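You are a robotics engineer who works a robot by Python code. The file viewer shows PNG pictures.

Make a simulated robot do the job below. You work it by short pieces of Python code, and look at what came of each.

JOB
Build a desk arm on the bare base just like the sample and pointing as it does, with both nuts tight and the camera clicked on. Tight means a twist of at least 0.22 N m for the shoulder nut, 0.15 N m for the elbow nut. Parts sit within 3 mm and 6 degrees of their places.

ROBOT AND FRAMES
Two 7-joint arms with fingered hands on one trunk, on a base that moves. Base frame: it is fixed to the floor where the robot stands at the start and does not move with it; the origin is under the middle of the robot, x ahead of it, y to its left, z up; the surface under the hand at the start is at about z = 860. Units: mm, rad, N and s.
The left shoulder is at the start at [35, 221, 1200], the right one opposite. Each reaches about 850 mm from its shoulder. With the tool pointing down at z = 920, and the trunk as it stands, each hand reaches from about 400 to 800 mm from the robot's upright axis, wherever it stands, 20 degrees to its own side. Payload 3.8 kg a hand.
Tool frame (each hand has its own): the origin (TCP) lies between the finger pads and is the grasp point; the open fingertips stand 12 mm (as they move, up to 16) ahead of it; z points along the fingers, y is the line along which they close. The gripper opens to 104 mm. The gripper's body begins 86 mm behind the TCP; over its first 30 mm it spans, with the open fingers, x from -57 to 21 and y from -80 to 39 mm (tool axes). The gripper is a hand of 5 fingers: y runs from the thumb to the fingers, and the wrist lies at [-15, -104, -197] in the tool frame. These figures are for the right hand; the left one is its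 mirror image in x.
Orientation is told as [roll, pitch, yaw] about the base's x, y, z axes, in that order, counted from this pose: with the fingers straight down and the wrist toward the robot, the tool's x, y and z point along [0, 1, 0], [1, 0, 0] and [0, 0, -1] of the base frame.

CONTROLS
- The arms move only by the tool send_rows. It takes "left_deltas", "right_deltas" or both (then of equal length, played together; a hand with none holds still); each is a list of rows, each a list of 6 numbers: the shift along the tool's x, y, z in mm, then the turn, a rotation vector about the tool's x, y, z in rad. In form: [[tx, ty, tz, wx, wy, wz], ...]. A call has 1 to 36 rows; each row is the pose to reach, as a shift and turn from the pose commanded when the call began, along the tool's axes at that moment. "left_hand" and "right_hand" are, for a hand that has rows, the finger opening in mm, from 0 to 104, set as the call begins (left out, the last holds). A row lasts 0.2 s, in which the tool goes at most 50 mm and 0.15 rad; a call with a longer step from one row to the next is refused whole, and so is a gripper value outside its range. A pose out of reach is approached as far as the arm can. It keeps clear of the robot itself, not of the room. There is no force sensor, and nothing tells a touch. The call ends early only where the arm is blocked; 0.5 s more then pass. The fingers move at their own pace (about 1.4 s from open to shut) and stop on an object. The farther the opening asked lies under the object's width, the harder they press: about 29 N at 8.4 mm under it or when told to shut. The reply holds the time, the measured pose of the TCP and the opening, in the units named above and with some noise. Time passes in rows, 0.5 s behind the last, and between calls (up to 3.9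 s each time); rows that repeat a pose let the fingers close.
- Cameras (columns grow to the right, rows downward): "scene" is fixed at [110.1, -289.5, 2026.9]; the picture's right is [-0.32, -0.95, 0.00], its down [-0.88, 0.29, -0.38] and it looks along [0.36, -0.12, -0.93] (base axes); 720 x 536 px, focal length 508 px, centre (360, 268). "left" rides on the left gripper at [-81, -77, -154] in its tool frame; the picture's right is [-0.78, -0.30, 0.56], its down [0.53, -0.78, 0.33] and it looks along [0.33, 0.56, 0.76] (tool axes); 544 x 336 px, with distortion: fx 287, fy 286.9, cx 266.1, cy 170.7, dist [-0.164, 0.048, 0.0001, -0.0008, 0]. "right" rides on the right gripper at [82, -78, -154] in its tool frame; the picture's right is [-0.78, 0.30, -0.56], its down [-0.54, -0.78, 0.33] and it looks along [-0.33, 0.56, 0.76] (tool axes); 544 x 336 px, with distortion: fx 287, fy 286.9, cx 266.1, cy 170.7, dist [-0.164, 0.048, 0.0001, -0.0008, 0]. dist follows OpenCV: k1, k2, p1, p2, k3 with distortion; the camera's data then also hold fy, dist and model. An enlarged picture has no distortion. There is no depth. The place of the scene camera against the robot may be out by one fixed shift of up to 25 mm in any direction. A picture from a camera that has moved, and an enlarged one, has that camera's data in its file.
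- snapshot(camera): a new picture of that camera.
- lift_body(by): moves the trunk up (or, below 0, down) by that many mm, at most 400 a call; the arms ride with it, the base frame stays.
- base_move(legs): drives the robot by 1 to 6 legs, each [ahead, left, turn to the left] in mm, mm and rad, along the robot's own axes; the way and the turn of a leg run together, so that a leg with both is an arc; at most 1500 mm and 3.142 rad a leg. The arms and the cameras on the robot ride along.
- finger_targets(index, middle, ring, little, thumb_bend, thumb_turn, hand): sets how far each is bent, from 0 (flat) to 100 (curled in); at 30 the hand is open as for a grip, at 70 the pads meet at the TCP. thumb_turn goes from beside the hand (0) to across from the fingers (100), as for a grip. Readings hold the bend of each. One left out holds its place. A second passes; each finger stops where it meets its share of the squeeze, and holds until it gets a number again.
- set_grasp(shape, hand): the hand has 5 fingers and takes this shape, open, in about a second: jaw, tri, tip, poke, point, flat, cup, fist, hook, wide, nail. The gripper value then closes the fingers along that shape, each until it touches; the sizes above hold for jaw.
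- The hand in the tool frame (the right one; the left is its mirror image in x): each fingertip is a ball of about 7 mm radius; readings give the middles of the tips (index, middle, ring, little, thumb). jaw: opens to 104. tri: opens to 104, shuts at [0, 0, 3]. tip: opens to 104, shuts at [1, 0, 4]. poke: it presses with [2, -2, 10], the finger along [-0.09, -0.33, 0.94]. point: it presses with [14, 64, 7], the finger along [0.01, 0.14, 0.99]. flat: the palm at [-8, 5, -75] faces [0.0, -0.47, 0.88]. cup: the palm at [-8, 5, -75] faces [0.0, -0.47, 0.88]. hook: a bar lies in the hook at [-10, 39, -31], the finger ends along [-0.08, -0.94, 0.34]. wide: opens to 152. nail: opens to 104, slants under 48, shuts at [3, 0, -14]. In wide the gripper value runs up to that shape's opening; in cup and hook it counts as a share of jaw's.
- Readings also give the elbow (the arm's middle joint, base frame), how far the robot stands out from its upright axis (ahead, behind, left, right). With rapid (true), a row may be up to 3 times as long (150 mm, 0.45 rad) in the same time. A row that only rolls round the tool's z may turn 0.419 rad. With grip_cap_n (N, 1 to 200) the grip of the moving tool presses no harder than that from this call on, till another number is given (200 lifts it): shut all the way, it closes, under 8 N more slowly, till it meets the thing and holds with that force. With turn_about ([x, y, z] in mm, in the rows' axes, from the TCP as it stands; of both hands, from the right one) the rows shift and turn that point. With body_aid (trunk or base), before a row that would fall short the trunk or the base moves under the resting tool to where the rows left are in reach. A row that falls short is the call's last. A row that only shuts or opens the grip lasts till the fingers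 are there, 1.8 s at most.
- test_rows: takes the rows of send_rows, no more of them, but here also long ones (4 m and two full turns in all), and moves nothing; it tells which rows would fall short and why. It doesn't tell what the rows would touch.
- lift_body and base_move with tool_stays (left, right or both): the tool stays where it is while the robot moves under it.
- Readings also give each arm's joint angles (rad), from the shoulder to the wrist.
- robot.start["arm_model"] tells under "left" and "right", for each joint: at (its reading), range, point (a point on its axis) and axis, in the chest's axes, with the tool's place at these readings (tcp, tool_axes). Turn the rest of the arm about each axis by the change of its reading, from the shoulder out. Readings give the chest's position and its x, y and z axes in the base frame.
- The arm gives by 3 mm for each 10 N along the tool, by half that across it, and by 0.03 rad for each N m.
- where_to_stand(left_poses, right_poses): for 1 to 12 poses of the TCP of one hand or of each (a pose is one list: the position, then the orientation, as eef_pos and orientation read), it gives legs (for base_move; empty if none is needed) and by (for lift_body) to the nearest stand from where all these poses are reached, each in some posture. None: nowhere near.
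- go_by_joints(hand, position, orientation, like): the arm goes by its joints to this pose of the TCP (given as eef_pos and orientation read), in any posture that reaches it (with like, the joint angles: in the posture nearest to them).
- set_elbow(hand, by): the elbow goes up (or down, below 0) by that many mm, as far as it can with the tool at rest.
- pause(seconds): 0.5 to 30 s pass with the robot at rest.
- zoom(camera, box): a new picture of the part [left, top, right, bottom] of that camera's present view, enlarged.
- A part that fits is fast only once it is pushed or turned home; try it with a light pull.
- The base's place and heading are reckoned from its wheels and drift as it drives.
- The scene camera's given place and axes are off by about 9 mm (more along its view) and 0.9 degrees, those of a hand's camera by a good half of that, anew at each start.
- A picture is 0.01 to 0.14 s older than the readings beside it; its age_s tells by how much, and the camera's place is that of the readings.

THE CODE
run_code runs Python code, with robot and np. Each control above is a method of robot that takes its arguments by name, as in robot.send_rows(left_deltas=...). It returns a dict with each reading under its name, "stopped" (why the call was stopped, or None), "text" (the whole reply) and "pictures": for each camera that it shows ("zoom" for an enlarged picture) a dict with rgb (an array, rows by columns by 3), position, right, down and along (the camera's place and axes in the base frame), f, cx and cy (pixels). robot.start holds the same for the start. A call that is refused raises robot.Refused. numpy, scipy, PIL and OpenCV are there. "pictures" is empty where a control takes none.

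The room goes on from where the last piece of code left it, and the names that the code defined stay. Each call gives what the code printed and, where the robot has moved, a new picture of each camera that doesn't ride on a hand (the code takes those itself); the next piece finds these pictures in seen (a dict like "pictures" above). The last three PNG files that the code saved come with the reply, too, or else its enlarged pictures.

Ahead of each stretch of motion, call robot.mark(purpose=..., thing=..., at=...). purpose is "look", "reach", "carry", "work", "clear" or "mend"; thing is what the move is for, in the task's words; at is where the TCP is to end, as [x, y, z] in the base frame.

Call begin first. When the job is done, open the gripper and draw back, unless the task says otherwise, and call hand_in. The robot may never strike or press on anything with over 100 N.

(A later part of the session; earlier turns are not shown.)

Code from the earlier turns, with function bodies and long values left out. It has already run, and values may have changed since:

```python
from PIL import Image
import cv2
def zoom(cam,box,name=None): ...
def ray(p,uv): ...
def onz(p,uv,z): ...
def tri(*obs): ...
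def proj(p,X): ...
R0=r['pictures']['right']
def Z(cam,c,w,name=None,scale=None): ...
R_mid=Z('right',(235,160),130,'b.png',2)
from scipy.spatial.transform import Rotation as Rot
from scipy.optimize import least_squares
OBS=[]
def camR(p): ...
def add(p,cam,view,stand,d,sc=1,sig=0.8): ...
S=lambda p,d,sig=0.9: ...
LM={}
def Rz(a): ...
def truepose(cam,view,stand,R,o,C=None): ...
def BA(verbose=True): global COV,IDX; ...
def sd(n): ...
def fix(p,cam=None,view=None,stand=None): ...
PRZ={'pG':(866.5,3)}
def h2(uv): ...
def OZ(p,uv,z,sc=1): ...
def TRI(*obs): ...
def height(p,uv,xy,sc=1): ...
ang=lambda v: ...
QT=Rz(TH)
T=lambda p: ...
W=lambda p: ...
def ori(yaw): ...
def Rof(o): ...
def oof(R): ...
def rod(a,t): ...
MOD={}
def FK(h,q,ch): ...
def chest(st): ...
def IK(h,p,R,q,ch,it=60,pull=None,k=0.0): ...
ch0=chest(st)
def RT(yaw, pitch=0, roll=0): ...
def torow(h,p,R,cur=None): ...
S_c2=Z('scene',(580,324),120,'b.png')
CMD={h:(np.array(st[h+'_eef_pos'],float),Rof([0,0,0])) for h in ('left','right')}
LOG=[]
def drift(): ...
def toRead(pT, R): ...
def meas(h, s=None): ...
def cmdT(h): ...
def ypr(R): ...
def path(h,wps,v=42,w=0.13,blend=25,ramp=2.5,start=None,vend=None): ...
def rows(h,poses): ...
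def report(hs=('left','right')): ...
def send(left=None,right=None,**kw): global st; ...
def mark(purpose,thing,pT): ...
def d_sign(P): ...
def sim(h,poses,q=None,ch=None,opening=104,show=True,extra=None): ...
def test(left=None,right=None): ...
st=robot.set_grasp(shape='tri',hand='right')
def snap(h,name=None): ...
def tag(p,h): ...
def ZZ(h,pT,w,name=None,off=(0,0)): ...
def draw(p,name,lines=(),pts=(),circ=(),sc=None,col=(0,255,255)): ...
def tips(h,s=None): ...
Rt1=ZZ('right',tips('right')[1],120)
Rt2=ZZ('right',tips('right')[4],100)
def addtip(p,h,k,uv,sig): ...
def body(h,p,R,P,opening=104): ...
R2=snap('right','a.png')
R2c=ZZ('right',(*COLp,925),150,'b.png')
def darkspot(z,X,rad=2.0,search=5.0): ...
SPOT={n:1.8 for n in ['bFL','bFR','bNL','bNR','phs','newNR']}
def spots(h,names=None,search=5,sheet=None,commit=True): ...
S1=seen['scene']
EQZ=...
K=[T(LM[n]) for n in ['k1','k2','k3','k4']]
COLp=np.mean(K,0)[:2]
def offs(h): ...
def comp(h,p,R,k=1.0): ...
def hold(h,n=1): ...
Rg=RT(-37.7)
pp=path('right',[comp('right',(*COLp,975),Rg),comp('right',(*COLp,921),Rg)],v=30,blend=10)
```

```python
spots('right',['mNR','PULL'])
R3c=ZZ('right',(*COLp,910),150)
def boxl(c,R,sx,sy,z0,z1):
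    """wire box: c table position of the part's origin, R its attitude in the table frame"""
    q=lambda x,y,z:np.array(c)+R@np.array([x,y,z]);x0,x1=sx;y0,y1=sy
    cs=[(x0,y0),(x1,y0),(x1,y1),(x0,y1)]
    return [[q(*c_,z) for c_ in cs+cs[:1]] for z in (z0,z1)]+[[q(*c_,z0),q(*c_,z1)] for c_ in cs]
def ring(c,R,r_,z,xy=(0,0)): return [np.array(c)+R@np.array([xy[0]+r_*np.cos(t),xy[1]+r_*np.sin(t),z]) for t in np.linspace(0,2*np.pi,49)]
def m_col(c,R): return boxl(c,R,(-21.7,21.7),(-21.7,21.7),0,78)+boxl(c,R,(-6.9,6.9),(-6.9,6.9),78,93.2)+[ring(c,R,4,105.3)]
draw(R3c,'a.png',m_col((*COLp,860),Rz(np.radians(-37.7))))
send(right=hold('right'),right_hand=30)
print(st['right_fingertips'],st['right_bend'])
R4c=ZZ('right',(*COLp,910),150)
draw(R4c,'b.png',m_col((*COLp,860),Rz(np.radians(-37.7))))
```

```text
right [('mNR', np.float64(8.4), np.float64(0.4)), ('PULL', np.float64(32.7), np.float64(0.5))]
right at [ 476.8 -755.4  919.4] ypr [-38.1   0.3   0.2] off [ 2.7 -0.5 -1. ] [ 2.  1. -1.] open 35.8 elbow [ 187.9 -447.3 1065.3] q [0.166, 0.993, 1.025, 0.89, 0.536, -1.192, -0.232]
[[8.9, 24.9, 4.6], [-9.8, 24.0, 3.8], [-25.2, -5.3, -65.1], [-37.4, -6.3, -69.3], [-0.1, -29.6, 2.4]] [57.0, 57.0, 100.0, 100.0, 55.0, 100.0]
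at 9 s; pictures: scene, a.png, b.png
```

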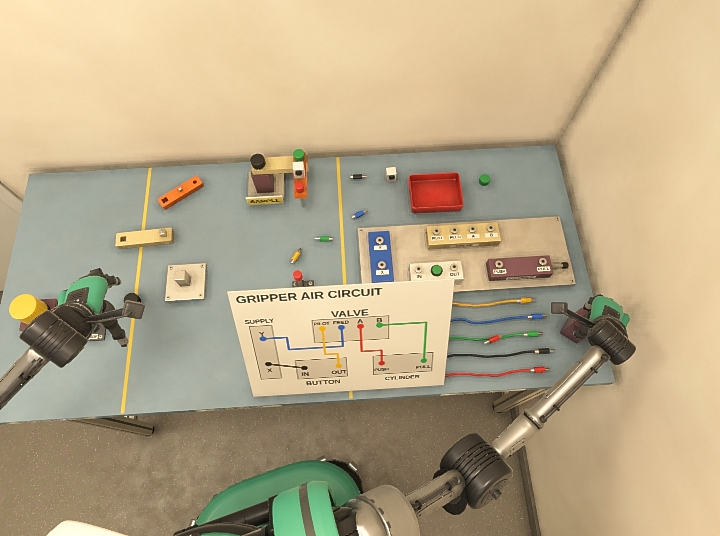

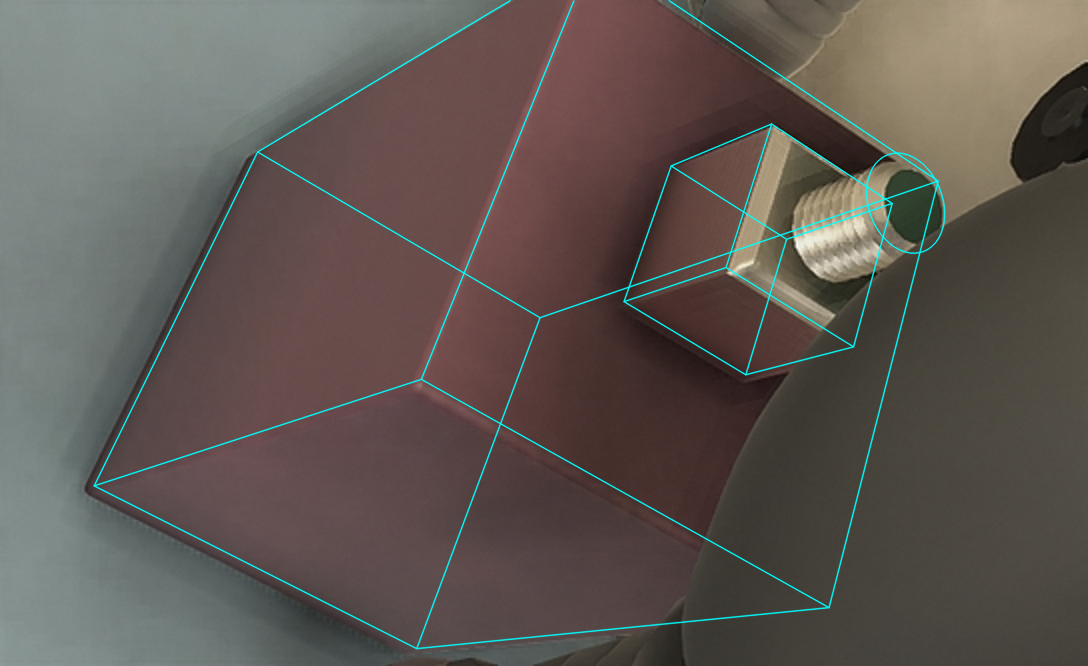

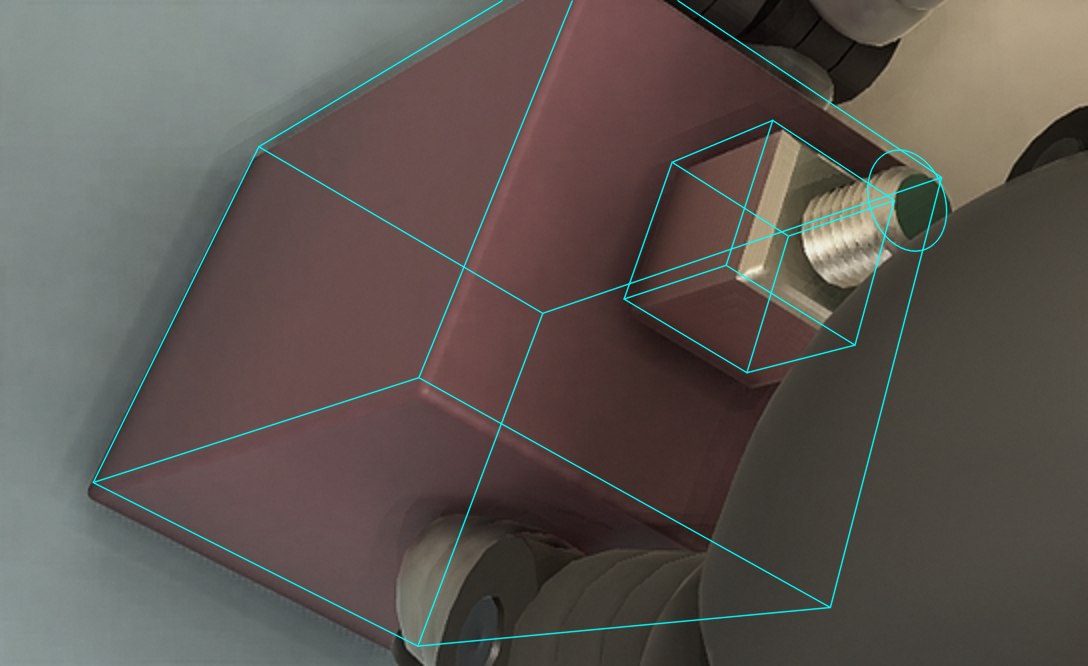

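```python
def basepose():
    b=[T(LM[n]) for n in ['bFL','bFR','bNL','bNR']];return np.mean(b,0),(ang(b[0]+b[1]-b[2]-b[3])+ang(b[0]+b[2]-b[1]-b[3])-90)/2
B0,By=basepose();print(B0,By)
p0,R0_=cmdT('right')
wp=[((p0[0],p0[1]+5,990),R0_),((490,-640,1190),RT(-25)),((520,-420,1225),RT(-5)),((570,-60,1225),RT(15)),((630,120,1130),RT(5)),((B0[0],B0[1],1000),RT(By))]
ppR=path('right',wp,v=48,blend=35)
q,b,w=sim('right',ppR,opening=44)
X=np.array([T(p)-[0,0,60] for p,R in ppR]);print('column-sign',(d_sign(X)-31).min())
q=np.array(st['right_joint angles'])
for p,R in ppR[::3]:
    q,ep,er,P=IK('right',p,R,q,chest(st));print(T(p),T(P[3]),np.round(q,2).tolist())
sim('right',[toRead((B0[0],B0[1],929),RT(By))],q=q,opening=44)
ppL=path('left',[((400,480,1130),RT(15))],v=30)
sim('left',ppL)
n=len(ppR);test(right=ppR,left=ppL+[ppL[-1]]*(n-len(ppL)))
```

```text
[647.2 147.  869.6] 0.3217104962697164
right 29 rows; miss 78.0 {'sign': (25, 'wrist', 28), 'wallR': (10, 'palm', 0), 'wallB': (292, 'finger', 28)} elbow [ 361.4 -282.6 1287.7] q [-1.07, 2.53, 1.04, 1.69, 1.12, -0.82, 1.56]
column-sign 5.081280241836161
[ 474.2 -753.9  930.1] [ 185.8 -446.7 1063. ] [0.16, 0.99, 1.03, 0.93, 0.53, -1.22, -0.22]
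[ 478.3 -721.1 1041.8] [ 187.  -458.7 1088. ] [0.15, 1.09, 1.05, 1.13, 0.57, -1.49, -0.15]
[ 488.2 -652.4 1161.2] [ 195.5 -471.6 1135.9] [0.24, 1.26, 0.95, 1.28, 0.74, -1.74, -0.08]
[ 504.6 -532.6 1207.1] [ 201.5 -471.4 1146. ] [0.3, 1.29, 0.8, 1.55, 0.96, -1.88, 0.09]
[ 523.4 -395.7 1224.2] [ 201.8 -476.2 1184. ] [0.38, 1.44, 0.5, 1.76, 1.27, -1.79, 0.36]
[ 542.6 -257.5 1225. ] [ 180.9 -456.6 1320.8] [0.18, 1.96, 0.34, 1.86, 1.71, -1.31, 0.61]
[ 561.9 -119.3 1224.7] [ 224.  -380.3 1394.2] [-0.18, 2.31, 0.58, 1.79, 1.9, -1.08, 0.72]
[ 592.6    7.6 1189.2] [ 316.1 -304.  1361.6] [-0.72, 2.49, 1.09, 1.6, 1.63, -1.2, 0.97]
[ 629.3  114.5 1117.5] [ 318.4 -305.7 1357.3] [-0.72, 2.49, 0.92, 1.77, 1.42, -0.82, 1.37]
[ 646.   145.2 1008.6] [ 320.4 -308.3 1352.6] [-0.72, 2.49, 0.72, 1.92, 1.07, -0.64, 1.81]
right 1 rows; miss 161.3 {'sign': (29, 'wrist', 0), 'wallR': (436, 'elbow', 0), 'wallB': (292, 'finger', 0)} elbow [ 321.3 -310.5 1349.7] q [-0.72, 2.49, 0.59, 1.98, 0.89, -0.56, 1.99]
left 14 rows; miss 0.0 {'sign': (178, 'cam', 0), 'wallR': (880, 'cam', 0), 'wallB': (428, 'finger', 0)} elbow [   5.3  512.5 1177.7] q [1.26, 1.25, -0.73, 1.84, 1.27, -1.47, 0.46]
right hand would fall short: row 24, 25, 26, 27, 28, 29 (row 24: joint 2 at its end (1 is at the shoulder); short by 40.0 mm and 0.035 rad; the last pose is in reach with the trunk moved by -50.0 mm; with body_aid the robot looks for a place from which the rows are in reach)
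at 9 s; pictures: scene
```

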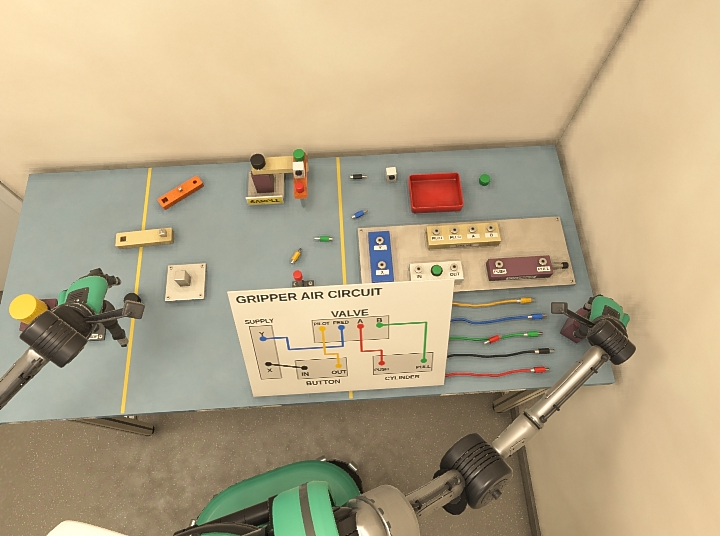

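```python
def trace(h,pp,step=3,q=None,ch=None):
    q=np.array(st[h+'_joint angles']) if q is None else q;Q,t=drift()
    for i,(p,R) in enumerate(pp):
        q,ep,er,P=IK(h,p,R,q,ch or chest(st))
        if i%step==0 or i==len(pp)-1: print(i,T(Q@p+t),T(Q@P[3]+t),np.round(q,2).tolist(),round(ep))
    return q
for zc,xc,ya in [(1090,660,0),(1120,650,15),(1120,700,20),(1060,700,0)]:
    wp=[((p0[0],p0[1]+5,990),R0_),((600,-600,zc-20),RT(-25)),((xc,-400,zc),RT(-5)),((xc,-60,zc),RT(ya)),((B0[0],B0[1]-20,1050),RT(5)),((B0[0],B0[1],995),RT(By))]
    ppR=path('right',wp,v=48,blend=35)
    print(zc,xc,ya);q,b,w=sim('right',ppR,opening=44)
    X=np.array([T(p)-[0,0,60] for p,R in ppR]);print('column-sign',(d_sign(X)-31).min())
    sim('right',[toRead((B0[0],B0[1],929),RT(By))],q=q,opening=44)
    n=len(ppR);test(right=ppR,left=ppL+[ppL[-1]]*(n-len(ppL)))
    if zc==1120 and xc==700: trace('right',ppR)
```

```text
1090 660 0
right 26 rows; miss 0.0 {'sign': (34, 'elbow', 20), 'wallR': (10, 'palm', 0), 'wallB': (279, 'finger', 16)} elbow [ 349.9 -115.1 1090.1] q [1.2, 0.01, -0.75, 1.09, 0.21, -1.55, 0.87]
column-sign 125.72566238978189
right 1 rows; miss 0.0 {'sign': (23, 'fore', 0), 'wallR': (585, 'upper', 0), 'wallB': (292, 'finger', 0)} elbow [ 338.9 -119.6 1064.3] q [1.11, 0.02, -0.78, 1.05, 0.17, -1.43, 0.91]
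every row is in reach
1120 650 15
right 26 rows; miss 0.0 {'sign': (36, 'elbow', 20), 'wallR': (10, 'palm', 0), 'wallB': (288, 'finger', 15)} elbow [ 353.3 -119.5 1094.6] q [1.22, 0.03, -0.79, 1.09, 0.25, -1.55, 0.89]
column-sign 105.02107602244473
right 1 rows; miss 0.0 {'sign': (22, 'fore', 0), 'wallR': (585, 'upper', 0), 'wallB': (292, 'finger', 0)} elbow [ 342.6 -123.5 1068.7] q [1.13, 0.04, -0.83, 1.05, 0.21, -1.43, 0.93]
every row is in reach
1120 700 20
right 26 rows; miss 0.0 {'sign': (38, 'elbow', 20), 'wallR': (10, 'palm', 0), 'wallB': (238, 'finger', 15)} elbow [ 351.9 -117.7 1092.7] q [1.21, 0.03, -0.77, 1.09, 0.23, -1.55, 0.88]
column-sign 130.40536998210715
right 1 rows; miss 0.0 {'sign': (22, 'fore', 0), 'wallR': (585, 'upper', 0), 'wallB': (292, 'finger', 0)} elbow [ 341.1 -121.9 1066.8] q [1.12, 0.03, -0.81, 1.05, 0.19, -1.43, 0.92]
every row is in reach
0 [ 474.5 -753.8  930.2] [ 185.9 -446.7 1063.1] [0.16, 0.99, 1.03, 0.93, 0.53, -1.22, -0.22] 0
3 [ 509.7 -707.5 1020.6] [ 198.1 -452.9 1085. ] [0.23, 1.08, 0.91, 1.1, 0.57, -1.43, -0.1] 0
6 [ 589.1 -610.5 1088.4] [ 229.9 -452.8 1125.6] [0.53, 1.2, 0.42, 1.16, 0.74, -1.5, 0.06] 0
9 [ 655.8 -488.3 1111.2] [ 276.8 -423.1 1134.3] [0.93, 1.1, -0.02, 1.2, 0.77, -1.55, 0.1] 0
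12 [ 699.2 -355.4 1119.8] [ 323.  -372.6 1130.8] [1.13, 0.9, -0.21, 1.23, 0.72, -1.59, 0.1] 0
15 [ 700.  -212.2 1120. ] [ 348.6 -322.9 1119. ] [1.18, 0.71, -0.32, 1.35, 0.7, -1.65, 0.18] 0
18 [ 697.4  -69.6 1116.6] [ 371.8 -252.5 1122.9] [1.27, 0.48, -0.46, 1.3, 0.64, -1.63, 0.23] 0
21 [ 665.6   61.9 1074.2] [ 370.3 -180.  1107.7] [1.25, 0.24, -0.63, 1.29, 0.43, -1.63, 0.58] 0
24 [ 647.4  143.4 1003. ] [ 353.6 -121.  1094.3] [1.22, 0.04, -0.76, 1.11, 0.24, -1.56, 0.86] 0
25 [647.2 147.  995. ] [ 351.9 -117.7 1092.7] [1.21, 0.03, -0.77, 1.09, 0.23, -1.55, 0.88] 0
1060 700 0
right 26 rows; miss 0.0 {'sign': (28, 'fore', 18), 'wallR': (10, 'palm', 0), 'wallB': (239, 'finger', 15)} elbow [ 345.1 -108.8 1084.4] q [1.17, -0.02, -0.69, 1.09, 0.14, -1.56, 0.83]
column-sign 159.27187572931487
right 1 rows; miss 0.0 {'sign': (25, 'fore', 0), 'wallR': (585, 'upper', 0), 'wallB': (292, 'finger', 0)} elbow [ 333.7 -113.8 1058.8] q [1.08, -0.01, -0.72, 1.05, 0.11, -1.44, 0.87]
every row is in reach
at 9 s; pictures: scene
```

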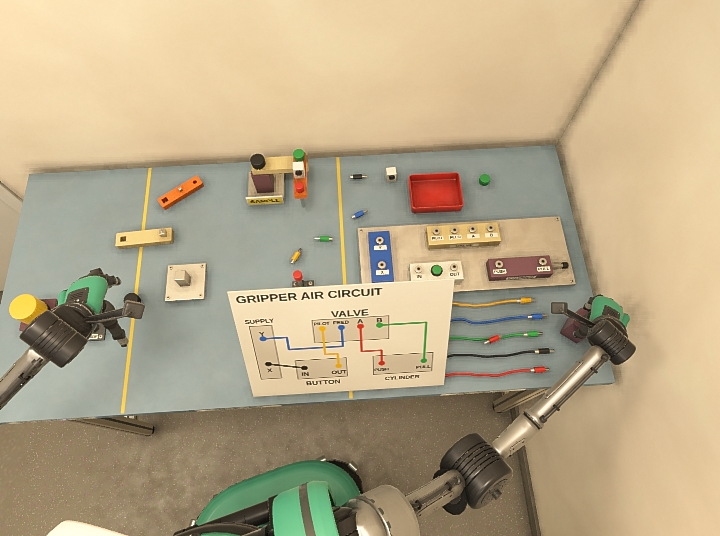

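```python
wp=[((p0[0],p0[1]+4,990),R0_),((600,-600,1115),RT(-25)),((680,-400,1145),RT(-5)),((680,-40,1145),RT(10)),((B0[0],B0[1]-10,1070),RT(By))]
ppR=path('right',wp,v=46,blend=35)
q,b,w=sim('right',ppR,opening=44)
assert b['sign'][0]>35 and w<2
mark('carry','column',(B0[0],B0[1],929))
send(right=ppR,left=ppL)
print(st['right_fingertips'])
R5=snap('right','a.png')
spots('right',['bFL','bFR','bNL','bNR'],sheet='b.png')
```

```text
right 26 rows; miss 0.0 {'sign': (43, 'elbow', 21), 'wallR': (9, 'palm', 0), 'wallB': (258, 'finger', 18)} elbow [ 365.3 -120.1 1131. ] q [1.35, 0.05, -0.76, 1.1, 0.32, -1.66, 0.85]
left at [ 398.7  481.3 1130. ] ypr [15.3  0.  -0.2] off [-1.3  1.3  0. ] [-3. -1.  5.] open 103.6 elbow [   2.5  516.6 1173.3] q [1.232, 1.257, -0.698, 1.843, 1.262, -1.478, 0.459]
right at [ 647.8  137.7 1068.4] ypr [ 0.2  0.  -0.3] off [ 0.6  0.7 -1.6] [-6. -0. -2.] open 30.1 elbow [ 366.7 -120.5 1137.6] q [1.368, 0.068, -0.812, 1.103, 0.367, -1.651, 0.873]
[[7.9, 21.8, 3.3], [-8.6, 22.1, 3.8], [-24.9, -6.4, -55.8], [-36.0, -7.9, -62.0], [-0.2, -23.2, 3.4]]
right [('bFL', np.float64(11.1), np.float64(3.7)), ('bFR', np.float64(10.3), np.float64(3.7)), ('bNL', np.float64(12.3), np.float64(3.7)), ('bNR', np.float64(11.4), np.float64(3.9))]
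at 14 s; pictures: scene, a.png, b.png
```

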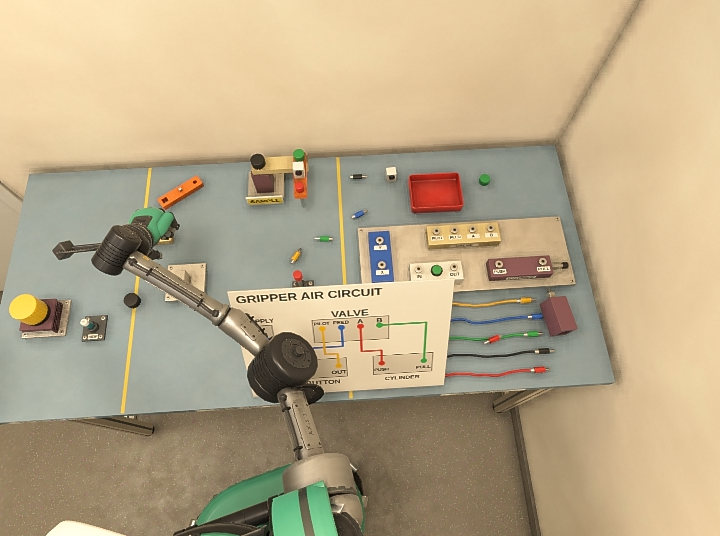

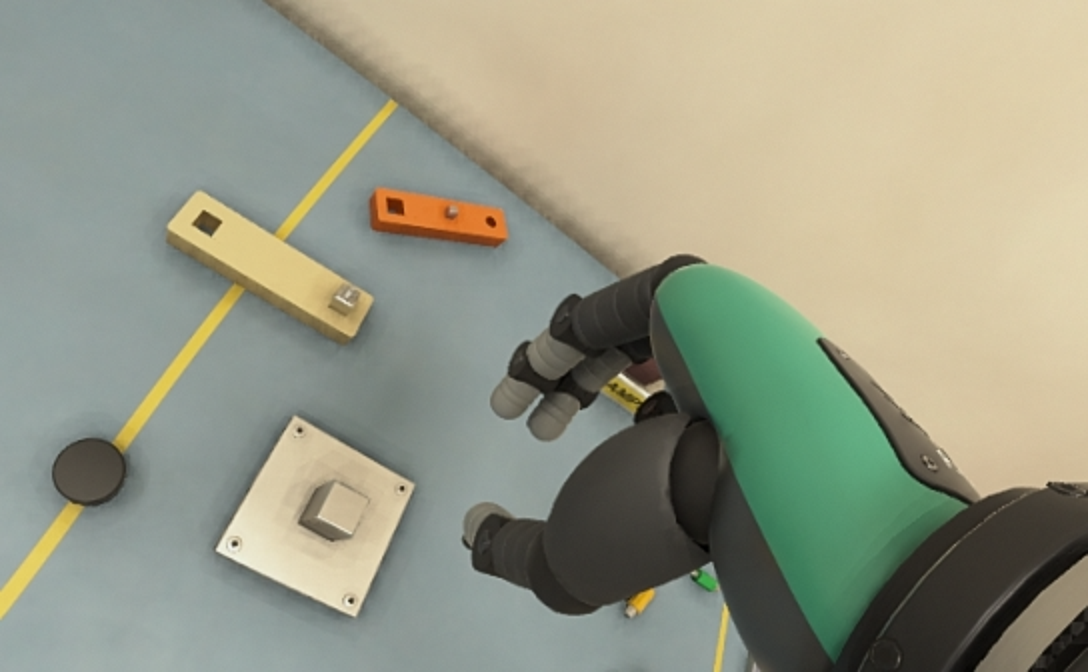

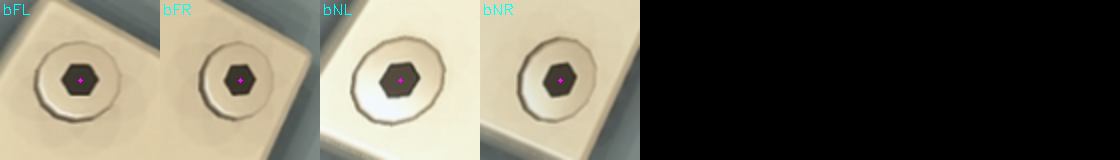

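```python
S_c3=tag(Z('scene',(560,316),120,'a.png'),'scene')
S_c4=tag(Z('scene',(530,320),240,'b.png'),'scene')
for s in LOG[-2:]: print(s['text'])
```

```text
time_s: 8.6
left_eef_pos: [519.5, 33.9, 1128.7]
left_orientation: [-0.001, 0.001, -0.001]
left_gripper_width: 103.6
left_shape: jaw
left_bend: [30.0, 30.0, 30.0, 30.0, 30.0, 97.0]
left_fingertips: [[-6.7, 58.2, 2.4], [11.3, 59.1, 3.8], [28.3, 59.7, 0.2], [43.0, 56.7, -19.2], [0.1, -59.2, 2.6]]
left_joint angles: [1.513, 0.443, -1.042, 1.792, 0.899, -1.805, 1.075]
left_elbow: [310.5, 324.5, 1175.7]
right_eef_pos: [255.1, -856.1, 919.4]
right_orientation: [0.003, 0.006, -0.938]
right_gripper_width: 35.8
right_shape: tri
right_bend: [57.0, 57.0, 100.0, 100.0, 55.0, 100.0]
right_fingertips: [[8.9, 24.9, 4.6], [-9.8, 24.0, 3.8], [-25.2, -5.3, -65.1], [-37.4, -6.3, -69.3], [-0.1, -29.6, 2.4]]
right_joint angles: [0.166, 0.993, 1.025, 0.89, 0.536, -1.192, -0.232]
right_elbow: [60.1, -481.4, 1065.3]
right joints allow a turn about the tool's z of: [1.222, -0.349]
trunk travel left (down, up): [-275.0, 181.0]
robot x, y, heading: [-3.3, -0.4, -0.004]
stands out: [594.0, 320.0, 395.0, 916.0]
chest position: [-5.6, -0.6, 1202.9]
chest axes: [[0.9962, 0.0, -0.0875], [0.0, 1.0, 0.0004], [0.0875, -0.0004, 0.9962]]
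time_s: 14.2
left_eef_pos: [513.9, 355.7, 1130.0]
left_orientation: [-0.003, 0.0, -0.007]
left_gripper_width: 103.6
left_shape: jaw
left_bend: [30.0, 30.0, 30.0, 30.0, 30.0, 97.0]
left_fingertips: [[-6.7, 58.2, 2.4], [11.3, 59.1, 3.8], [28.3, 59.7, 0.2], [43.0, 56.7, -19.2], [0.1, -59.2, 2.6]]
left_joint angles: [1.232, 1.257, -0.698, 1.843, 1.262, -1.478, 0.459]
left_elbow: [141.9, 496.7, 1173.3]
right_eef_pos: [660.9, -42.4, 1068.4]
right_orientation: [-0.006, 0.0, -0.27]
right_gripper_width: 30.1
right_shape: tri
right_bend: [58.0, 58.0, 95.0, 96.0, 58.0, 100.0]
right_fingertips: [[7.9, 21.8, 3.3], [-8.6, 22.1, 3.8], [-24.9, -6.4, -55.8], [-36.0, -7.9, -62.0], [-0.2, -23.2, 3.4]]
right_joint angles: [1.368, 0.068, -0.812, 1.103, 0.367, -1.651, 0.873]
right_elbow: [320.5, -215.1, 1137.6]
left joints allow a turn about the tool's z of: [1.745, -2.443]
right joints allow a turn about the tool's z of: [0.698, -1.571]
trunk travel left (down, up): [-275.0, 181.0]
robot x, y, heading: [-3.3, -0.4, -0.004]
stands out: [719.0, 320.0, 566.0, 303.0]
chest position: [-5.5, 0.2, 1202.9]
chest axes: [[0.9962, -0.0001, -0.0876], [0.0001, 1.0, -0.0003], [0.0876, 0.0003, 0.9962]]
at 14 s; pictures: a.png, b.png
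```

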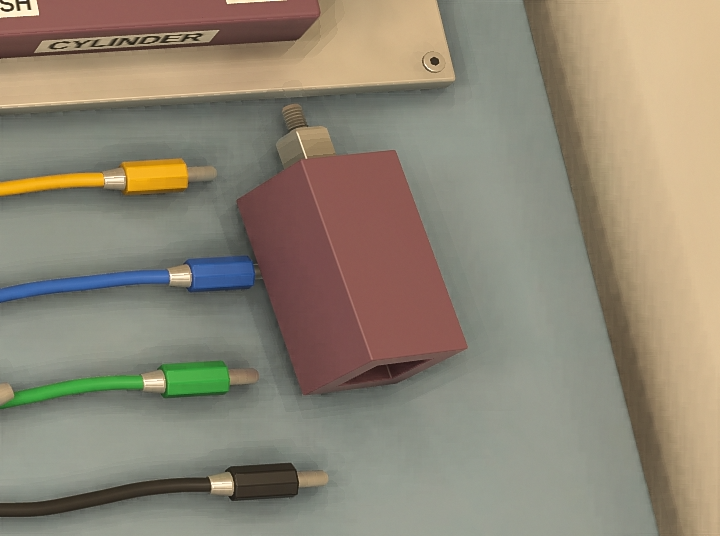

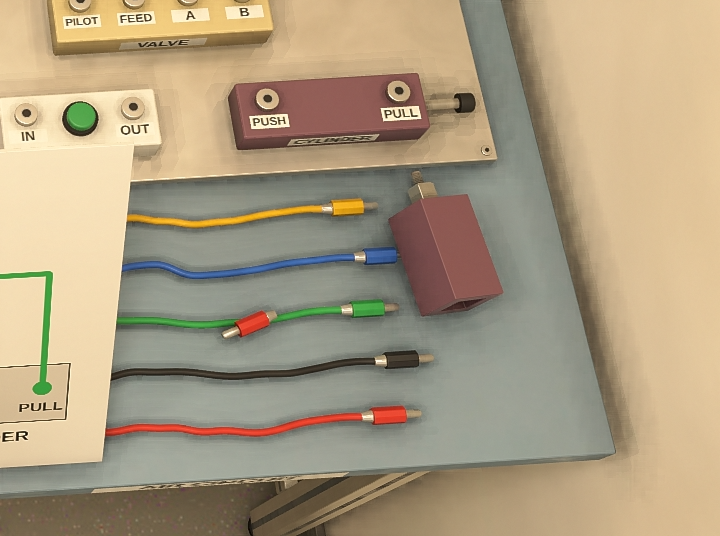

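```python
def ontool(p,h,uv,x,sc=2):
    o,d=ray(fix(p),h2(uv) if sc==2 else uv);pt,R=meas(h,p['st']);o=R.T@(o-W(pt));d=R.T@d;return o+d*(x-o[0])/d[0]
print('open102 DIP,PIP',ontool(Rt1,'right',(355,151),17),ontool(Rt1,'right',(502,93),17),'thumb IP',ontool(Rt2,'right',(520,332),9))
print('72 DIP,PIP',ontool(R2,'right',(535,322),17),ontool(R2,'right',(577,290),17))
print('30 DIP,PIP',ontool(R5,'right',(517,358),17),ontool(R5,'right',(566,313),17),'thumb IP',ontool(R5,'right',(483,553),9))
print('grip thumb IP',ontool(R4c,'right',(485,630),9))
Rf=tag(Z('right',(275,235),230,'a.png'),'right')
for z in (903.4,908):
    c=[T(OZ(S_c3,uv,z)) for uv in [(303,159),(396,150),(467,349),(373,360)]];print(z,c,np.linalg.norm(c[0]-c[1]),np.linalg.norm(c[1]-c[2]),ang(c[0]+c[1]-c[2]-c[3]))
print([T(OZ(S_c3,uv,860)) for uv in [(237,202),(304,394),(392,383)]])
print('blue plug tip',T(OZ(S_c2,(163,223),866.5)),T(OZ(S_c2,(133,225),866.5)),'yellow',T(OZ(S_c2,(96,126),866.5)),'green',T(OZ(S_c2,(138,328),866.5)),'black',T(OZ(S_c2,(207,430),866.5)))
print('now blue',T(OZ(S_c3,(253,273),866.5)))
np.set_printoptions(precision=4);BA();np.set_printoptions(precision=1);print(basepose())
```

```text
open102 DIP,PIP [ 17.   52.2 -13.4] [ 17.   46.6 -34.7] thumb IP [  9.  -52.5 -16.1]
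72 DIP,PIP [ 17.   43.1 -13.7] [ 17.   45.9 -36. ]
30 DIP,PIP [ 17.   26.2 -13.3] [ 17.   34.4 -36.5] thumb IP [  9.  -38.4 -22.9]
grip thumb IP [  9.  -37.9 -21. ]
903.4 [array([ 544.8, -703.4,  903.4]), array([ 546.4, -739.6,  903.4]), array([ 467.2, -749.2,  903.4]), array([ 465.1, -713.5,  903.4])] 36.18995211072928 79.73134134503397 7.043975522074668
908 [array([ 543.3, -701.5,  908. ]), array([ 544.9, -737.6,  908. ]), array([ 466. , -747.1,  908. ]), array([ 463.9, -711.5,  908. ])] 36.038707209487065 79.39812844630605 7.043975522074729
[array([ 542.8, -691.8,  860. ]), array([ 464.4, -702.5,  860. ]), array([ 466.7, -737.1,  860. ])]
blue plug tip [ 511.8 -701.6  866.5] [ 511.7 -689.9  866.5] yellow [ 552.8 -683.3  866.5] green [ 470.8 -683.7  866.5] black [ 430.  -702.   866.5]
now blue [ 511.7 -689.9  866.5]
rms 0.46 bad []
('c', 'scene') [-0.7034  5.6657 22.7993  0.0052  0.0007  0.0063] +- [1.8719 2.8656 0.9183 0.0026 0.0015 0.0008]
('c', 'left') [ 0.7175 -1.4717 -6.8911  0.0028  0.0105 -0.0066] +- [0.7275 0.7536 1.0027 0.0028 0.0027 0.0019]
('c', 'right') [ 7.5189 -3.0492 -3.0405  0.0143 -0.0019 -0.0086] +- [0.6029 0.5477 0.8652 0.002  0.0022 0.0014]
(array([644.2, 145.6, 871.6]), np.float64(0.40543440510170115))
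at 14 s; pictures: a.png
```

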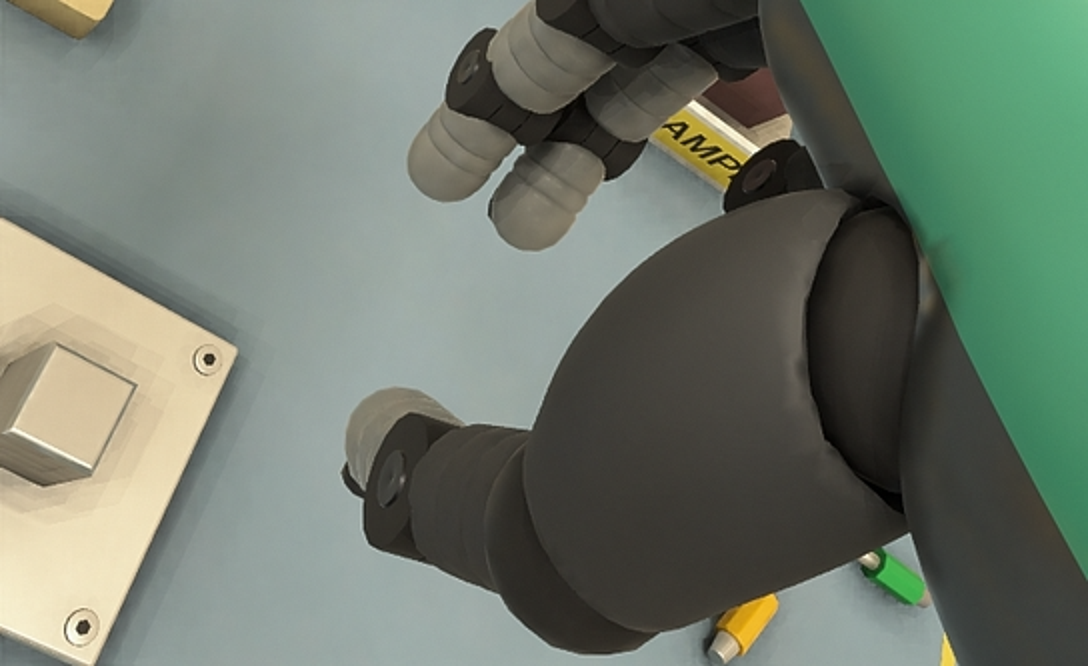

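```python
def fitpose(obs,c0,R0,prior=None):
    """obs: (pic, uv, scale, model point); gives origin and attitude in the table frame"""
    F=[(fix(p),np.array(h2(uv) if sc==2 else uv),np.array(X,float)) for p,uv,sc,X in obs]
    def un(x): return np.array(c0)+x[:3],Rot.from_rotvec(x[3:]).as_matrix()@R0
    def res(x):
        c,R=un(x);r=[(proj(f,W(c+R@X))[0]-uv)*np.dot(W(c)-f['position'],f['along'])/f['f']/0.25 for f,uv,X in F]
        if prior: r.append(np.atleast_1d(prior(c,R)))
        return np.concatenate(r)
    s=least_squares(res,np.zeros(6),x_scale=[1,1,1,.01,.01,.01]);print('fit rms mm',round(np.sqrt((s.fun[:2*len(F)]**2).mean())*.25,2),'sd',(np.sqrt(np.diag(np.linalg.pinv(s.jac.T@s.jac)))*[1,1,1,57,57,57]).round(2).tolist());return un(s.x)
# column axes: z along its axis (to the screw), y to the left, x down when lying
a=21.7;Rl=Rz(np.radians(7))@np.array([[0,0,1],[0,1,0],[-1,0,0.]])
ob=[((303,159),(-a,a,78)),((396,150),(-a,-a,78)),((467,349),(-a,-a,0)),((373,360),(-a,a,0)),((237,202),(a,a,78)),((304,394),(a,a,0)),((392,383),(a,-a,0))]
ztR=LM['k4b'][2];print(ztR)
cL,RL=fitpose([(S_c3,uv,1,X) for uv,X in ob],(466,-728,886),Rl,lambda c,R:[((c+R@[a,-a,0])[2]-ztR)/.2,((c+R@[a,-a,78])[2]-ztR)/.2])
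print(cL,'axis',RL[:,2]*100,'left normal',RL[:,1]*100,'roll',np.degrees(np.arcsin(RL[2,1])))
draw(S_c3,'a.png',m_col(cL,RL))
def chest_at(x,y,hd,dz=0):   # robot axis in the table frame, heading from the table's forward (deg)
    Q=QT@Rz(np.radians(hd));return W((x,y,0))+Q@np.array([-2,0,1202.9+dz]),Q@Rz(0.004*0)@ch0[1]
def postures(h,pT,R,ch,n=40,opening=60,extra=None,seed=0,show=4):
    rs=np.random.RandomState(seed);rng=MOD[h]['rng'];out=[]
    for i in range(n):
        q0=np.array([rs.uniform(0,2),rs.uniform(0,1.4),rs.uniform(-2,2),rs.uniform(.5,2),rs.uniform(-2,2),rs.uniform(-1.8,0),rs.uniform(-2,2)])
        q,ep,er,P=IK(h,W(pT),R,q0,ch,it=80)
        if ep<1 and er<.01:
            B=body(h,W(pT),R,P,opening);X=B[:,:3]@QT
            cl=min((d_sign(X)-B[:,3]).min(),(X[:,1]+830-B[:,3]).min()+20,((X[:,2]-860-B[:,3])[B[:,4]<6]).min())
            out.append((round(cl),round(np.minimum(q-rng[:,0],rng[:,1]-q).min(),2),T(P[3]).round().tolist(),q.round(2).tolist()))
    out.sort(key=lambda o:-min(o[0],60)/60-min(o[1],.5)/.5)
    for o in out[:show]: print('   ',o)
    return out
def Gcol(beta):   # tool axes in column axes: y from the left face to the right one
    b=np.radians(beta);z=np.array([np.cos(b),0,-np.sin(b)]);y=np.array([0,-1,0.]);return np.stack([np.cross(y,z),y,z],1)
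for stand in [(150,-150,0),(190,-250,0),(150,-250,-15)]:
    for beta in (30,40):
        print(stand,beta);postures('right',cL+RL@[-5,0,47],QT@RL@Gcol(beta),chest_at(*stand),show=3)
for stand in [(60,50,0),(100,150,0),(100,300,0)]:
    print('place',stand);postures('right',np.array([640,146,917]),QT@Gcol(35),chest_at(*stand),show=3)
```

```text
860.5746086776571
fit rms mm 0.52 sd [0.11, 0.14, 0.2, 0.26, 0.16, 0.15]
[ 464.9 -723.   887.6] axis [99.1 13.3  0.2] left normal [-12.8  94.8  29. ] roll 16.86703213564559
(150, -150, 0) 30
    (70, np.float64(0.22), [267.0, -650.0, 1157.0], [1.01, 1.35, -1.1, 1.44, 1.04, -1.78, 1.25])
    (70, np.float64(0.19), [264.0, -649.0, 1144.0], [0.83, 1.33, -0.88, 1.44, 0.98, -1.82, 1.23])
    (70, np.float64(0.1), [261.0, -641.0, 1112.0], [0.56, 1.23, -0.49, 1.44, 0.81, -1.91, 1.15])
(150, -150, 0) 40
    (67, np.float64(0.13), [298.0, -639.0, 1151.0], [1.17, 1.25, -1.29, 1.31, 0.99, -1.88, 1.14])
    (67, np.float64(0.12), [297.0, -638.0, 1149.0], [1.15, 1.24, -1.26, 1.31, 0.98, -1.89, 1.14])
    (67, np.float64(0.11), [297.0, -638.0, 1146.0], [1.11, 1.24, -1.21, 1.31, 0.97, -1.89, 1.13])
(190, -250, 0) 30
    (28, np.float64(0.45), [317.0, -744.0, 1258.0], [-0.64, 1.9, 0.26, 1.85, 1.44, -1.56, 1.67])
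    (15, np.float64(0.15), [285.0, -757.0, 1172.0], [1.04, 1.45, -1.22, 1.85, 1.16, -1.86, 1.59])
    (15, np.float64(0.12), [282.0, -757.0, 1160.0], [0.77, 1.43, -0.91, 1.85, 1.12, -1.89, 1.57])
(190, -250, 0) 40
    (-64, np.float64(0.1), [418.0, -406.0, 986.0], [0.75, -0.3, 0.86, 1.73, -1.42, -1.73, -0.02])
(150, -250, -15) 30
    (48, np.float64(0.09), [270.0, -724.0, 1142.0], [1.36, 0.88, -1.45, 1.43, 1.06, -1.91, 1.45])
(150, -250, -15) 40
    (67, np.float64(0.07), [304.0, -705.0, 1159.0], [1.5, 0.76, -1.68, 1.27, 1.16, -1.93, 1.35])
place (60, 50, 0)
place (100, 150, 0)
    (9, np.float64(0.22), [270.0, -1.0, 947.0], [0.5, -0.16, -0.86, 1.49, -0.92, -1.79, 2.51])
    (21, np.float64(0.1), [305.0, -29.0, 962.0], [0.65, -0.06, -1.02, 1.49, -0.69, -1.91, 2.63])
    (6, np.float64(0.19), [255.0, 12.0, 944.0], [0.44, -0.22, -0.79, 1.49, -1.01, -1.73, 2.47])
place (100, 300, 0)
    (-13, np.float64(0.33), [233.0, 42.0, 925.0], [0.34, 0.19, -0.67, 1.87, -0.77, -1.68, 2.38])
    (-19, np.float64(0.38), [222.0, 57.0, 919.0], [0.3, 0.13, -0.61, 1.87, -0.83, -1.63, 2.33])
    (-17, np.float64(0.36), [226.0, 51.0, 921.0], [0.31, 0.16, -0.64, 1.87, -0.81, -1.65, 2.35])
at 14 s; pictures: a.png
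```

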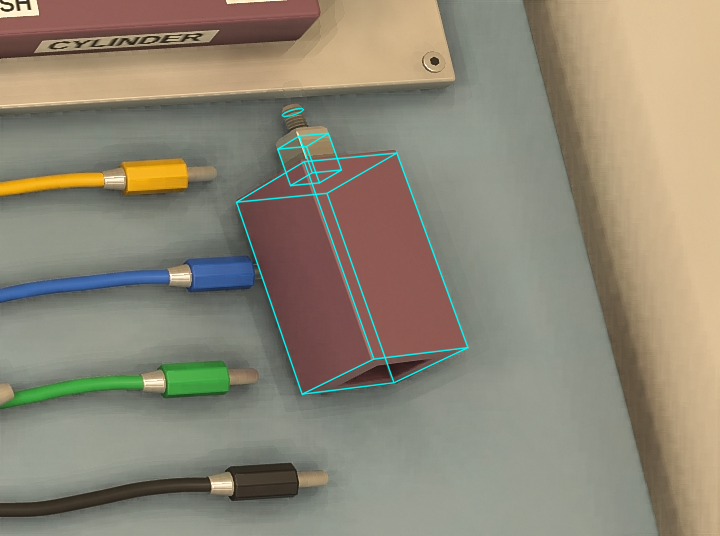

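```python
def rpath(pose0,wps,**k):  # path from a given table pose (no drift assumed)
    return path('right',wps,start=toRead(*pose0),**k)
def minmarg(h,pp,q,ch):
    m=9;rng=MOD[h]['rng'];j=0
    for p,R in pp:
        q=IK(h,p,R,q,ch)[0];mm=np.minimum(q-rng[:,0],rng[:,1]-q)
        if mm.min()<m: m=mm.min();j=mm.argmin()+1
    return round(float(m),2),int(j)
def plan1(dx,dy,beta,upyaw,spot,verbose=True):
    d=np.array([dx,dy,0.]);chA=chest(st);chB=(chA[0]+W(d),chA[1])
    g=cL+RL@[-5,0,47];Rg=QT@RL@Gcol(beta);pre=g+np.array([15,-8,95])
    pp=path('right',[((680,-40,1145),RT(10)),((680,-350,1150),RT(-10)),((620,-560,1110),RT(-50,0,0)),(pre-d+[0,0,20],Rg)],v=46,blend=35)
    q,b,w=sim('right',pp,opening=70);print(minmarg('right',pp,np.array(st['right_joint angles']),chA))
    pp=rpath((pre+[0,0,20],Rg),[(g,Rg)]);q2,b,w=sim('right',pp,q=q,ch=chB,opening=70);print(minmarg('right',pp,q,chB));q=q2
    Ru=Rz(np.radians(upyaw));Rs=QT@Ru@Gcol(beta);gs=np.array([*spot,860.5])+Ru@[-5,0,47]
    pp=rpath((g,Rg),[(g+[0,0,50],Rg),(gs+[0,0,40],Rs),(gs,Rs)]);q2,b,w=sim('right',pp,q=q,ch=chB,opening=44);print(minmarg('right',pp,q,chB));q=q2
    Rv=RT(upyaw-90);gv=np.array([*spot,919])
    pp=rpath((gs,Rs),[(gv,Rv)]);q2,b,w=sim('right',pp,q=q,ch=chB,opening=70);print(minmarg('right',pp,q,chB));q=q2
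    pp=rpath((gv,Rv),[(gv+[0,0,70],Rv),((620,-600,1125),RT(-30)),((720,-400,1165),RT(-5)),((720,-20,1165),RT(10)),((644,146,1070),RT(0))],v=46,blend=35);q2,b,w=sim('right',pp,q=q,ch=chB,opening=44);print(minmarg('right',pp,q,chB));q=q2
    pp=rpath(((644,146,1070),RT(0)),[((644,146,929),RT(0))]);q2,b,w=sim('right',pp,q=q,ch=chB,opening=44)
    postures('right',np.array([644,146,929]),RT(0),chB,show=3)
for a_ in [(77,-47,25,0,(480,-750)),(60,-70,25,-20,(480,-750)),(100,-20,25,0,(480,-750))]:
    print('=====',a_);plan1(*a_)
```

```text
===== (77, -47, 25, 0, (480, -750))
right 25 rows; miss 0.0 {'sign': (45, 'elbow', 3), 'wallR': (81, 'finger', 24), 'wallB': (249, 'finger', 10)} elbow [ 232.1 -459.  1163.2] q [0.75, 1.35, -0.21, 0.8, 0.59, -1.82, 0.66]
(0.19, 6)
right 6 rows; miss 0.0 {'sign': (133, 'elbow', 0), 'wallR': (34, 'finger', 0), 'wallB': (308, 'cam', 0)} elbow [ 283.2 -513.2 1135.3] q [0.22, 1.34, -0.06, 0.88, 0.84, -1.6, 0.86]
(0.2, 6)
right 18 rows; miss 0.0 {'sign': (137, 'fore', 0), 'wallR': (24, 'finger', 16), 'wallB': (322, 'cam', 0)} elbow [ 117.7 -368.   935.9] q [-0.24, 0.25, 1.35, 1.63, 0.86, -0.62, 0.8]
(0.33, 6)
right 12 rows; miss 0.0 {'sign': (155, 'fore', 11), 'wallR': (14, 'finger', 1), 'wallB': (404, 'cam', 11)} elbow [ 187.5 -490.  1031.2] q [-0.28, 0.85, 0.98, 1.47, 0.24, -1.58, 1.03]
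(0.43, 6)
right 30 rows; miss 89.8 {'sign': (97, 'wrist', 29), 'wallR': (24, 'finger', 0), 'wallB': (218, 'finger', 21)} elbow [ 426.8 -329.  1317.1] q [-0.96, 2.53, 1.2, 1.87, 1.23, -1.07, 1.63]
(0.04, 2)
right 6 rows; miss 118.4 {'sign': (-6, 'wrist', 5), 'wallR': (415, 'elbow', 5), 'wallB': (295, 'finger', 0)} elbow [ 429.5 -332.4 1308.5] q [-0.96, 2.53, 0.87, 1.89, 1.12, -0.67, 1.75]
    (24, np.float64(0.47), [448.0, -166.0, 1236.0], [1.83, 0.07, -2.04, 1.26, 1.19, -1.15, 1.64])
    (44, np.float64(0.28), [432.0, -142.0, 1275.0], [1.99, -0.04, -2.28, 1.26, -1.72, 0.99, -1.45])
    (16, np.float64(0.5), [452.0, -173.0, 1219.0], [1.76, 0.1, -1.94, 1.26, -2.04, 1.21, -1.53])
===== (60, -70, 25, -20, (480, -750))
right 25 rows; miss 0.0 {'sign': (45, 'elbow', 3), 'wallR': (104, 'finger', 24), 'wallB': (249, 'finger', 10)} elbow [ 240.6 -453.3 1157.8] q [0.81, 1.31, -0.24, 0.83, 0.56, -1.87, 0.7]
(0.14, 6)
right 6 rows; miss 0.0 {'sign': (143, 'elbow', 0), 'wallR': (34, 'finger', 0), 'wallB': (308, 'cam', 0)} elbow [ 274.  -530.6 1127.5] q [0.32, 1.3, -0.11, 0.91, 0.78, -1.66, 0.9]
(0.15, 6)
right 18 rows; miss 0.1 {'sign': (117, 'wrist', 17), 'wallR': (35, 'finger', 17), 'wallB': (322, 'cam', 0)} elbow [  98.6 -365.7  926.4] q [-0.23, 0.17, 1.11, 1.83, -0.14, -0.67, 1.83]
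(0.3, 6)
right 12 rows; miss 0.0 {'sign': (118, 'wrist', 0), 'wallR': (14, 'finger', 10), 'wallB': (382, 'cam', 11)} elbow [ 210.5 -512.9 1040.3] q [-0.1, 0.93, 0.77, 1.37, 0.14, -1.8, 1.38]
(0.21, 6)
right 33 rows; miss 118.2 {'sign': (114, 'wrist', 32), 'wallR': (23, 'finger', 0), 'wallB': (218, 'finger', 24)} elbow [ 410.6 -353.1 1314.5] q [-0.98, 2.52, 1.26, 1.85, 1.23, -1.1, 1.61]
(0.04, 2)
right 6 rows; miss 137.1 {'sign': (-6, 'wrist', 5), 'wallR': (390, 'elbow', 5), 'wallB': (295, 'finger', 0)} elbow [ 413.7 -356.6 1304.7] q [-0.98, 2.52, 0.89, 1.86, 1.1, -0.63, 1.74]
    (21, np.float64(0.39), [424.0, -164.0, 1216.0], [1.76, -0.02, -1.98, 1.06, -1.96, 1.16, -1.61])
    (12, np.float64(0.42), [428.0, -171.0, 1193.0], [1.66, 0.02, -1.82, 1.06, 1.04, -1.24, 1.49])
    (11, np.float64(0.42), [428.0, -172.0, 1191.0], [1.65, 0.02, -1.81, 1.06, -2.12, 1.25, -1.65])
===== (100, -20, 25, 0, (480, -750))
right 25 rows; miss 0.0 {'sign': (45, 'elbow', 2), 'wallR': (54, 'finger', 24), 'wallB': (249, 'finger', 10)} elbow [ 220.6 -465.9 1171. ] q [0.64, 1.41, -0.15, 0.75, 0.64, -1.76, 0.62]
(0.25, 6)
right 6 rows; miss 0.0 {'sign': (122, 'elbow', 0), 'wallR': (34, 'finger', 0), 'wallB': (308, 'cam', 0)} elbow [ 296.2 -492.3 1144.1] q [0.05, 1.38, 0.05, 0.84, 0.91, -1.54, 0.81]
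(0.26, 6)
right 18 rows; miss 0.0 {'sign': (125, 'fore', 0), 'wallR': (24, 'finger', 16), 'wallB': (322, 'cam', 0)} elbow [ 152.1 -349.2  937.6] q [-0.2, 0.28, 1.45, 1.54, 0.96, -0.68, 0.63]
(0.36, 6)
right 12 rows; miss 0.0 {'sign': (145, 'fore', 11), 'wallR': (14, 'finger', 1), 'wallB': (404, 'cam', 11)} elbow [ 201.8 -465.6 1034.2] q [-0.32, 0.85, 1.06, 1.42, 0.25, -1.53, 0.96]
(0.48, 6)
right 30 rows; miss 71.4 {'sign': (95, 'wrist', 29), 'wallR': (24, 'finger', 0), 'wallB': (218, 'finger', 21)} elbow [ 439.9 -306.  1334.4] q [-0.87, 2.53, 1.1, 1.93, 1.28, -1.04, 1.67]
(0.04, 2)
right 6 rows; miss 108.1 {'sign': (0, 'wrist', 5), 'wallR': (437, 'elbow', 5), 'wallB': (295, 'finger', 0)} elbow [ 442.7 -309.7 1326.6] q [-0.87, 2.53, 0.8, 1.97, 1.14, -0.67, 1.79]
    (14, np.float64(0.62), [482.0, -179.0, 1222.0], [1.77, 0.21, -1.92, 1.46, 1.04, -1.27, 1.69])
    (-22, np.float64(0.59), [483.0, -190.0, 1170.0], [1.56, 0.26, -1.66, 1.46, 0.84, -1.42, 1.58])
    (-30, np.float64(0.56), [481.0, -192.0, 1158.0], [1.52, 0.26, -1.6, 1.46, 0.79, -1.45, 1.55])
at 14 s; pictures: none, as the robot has not moved
```

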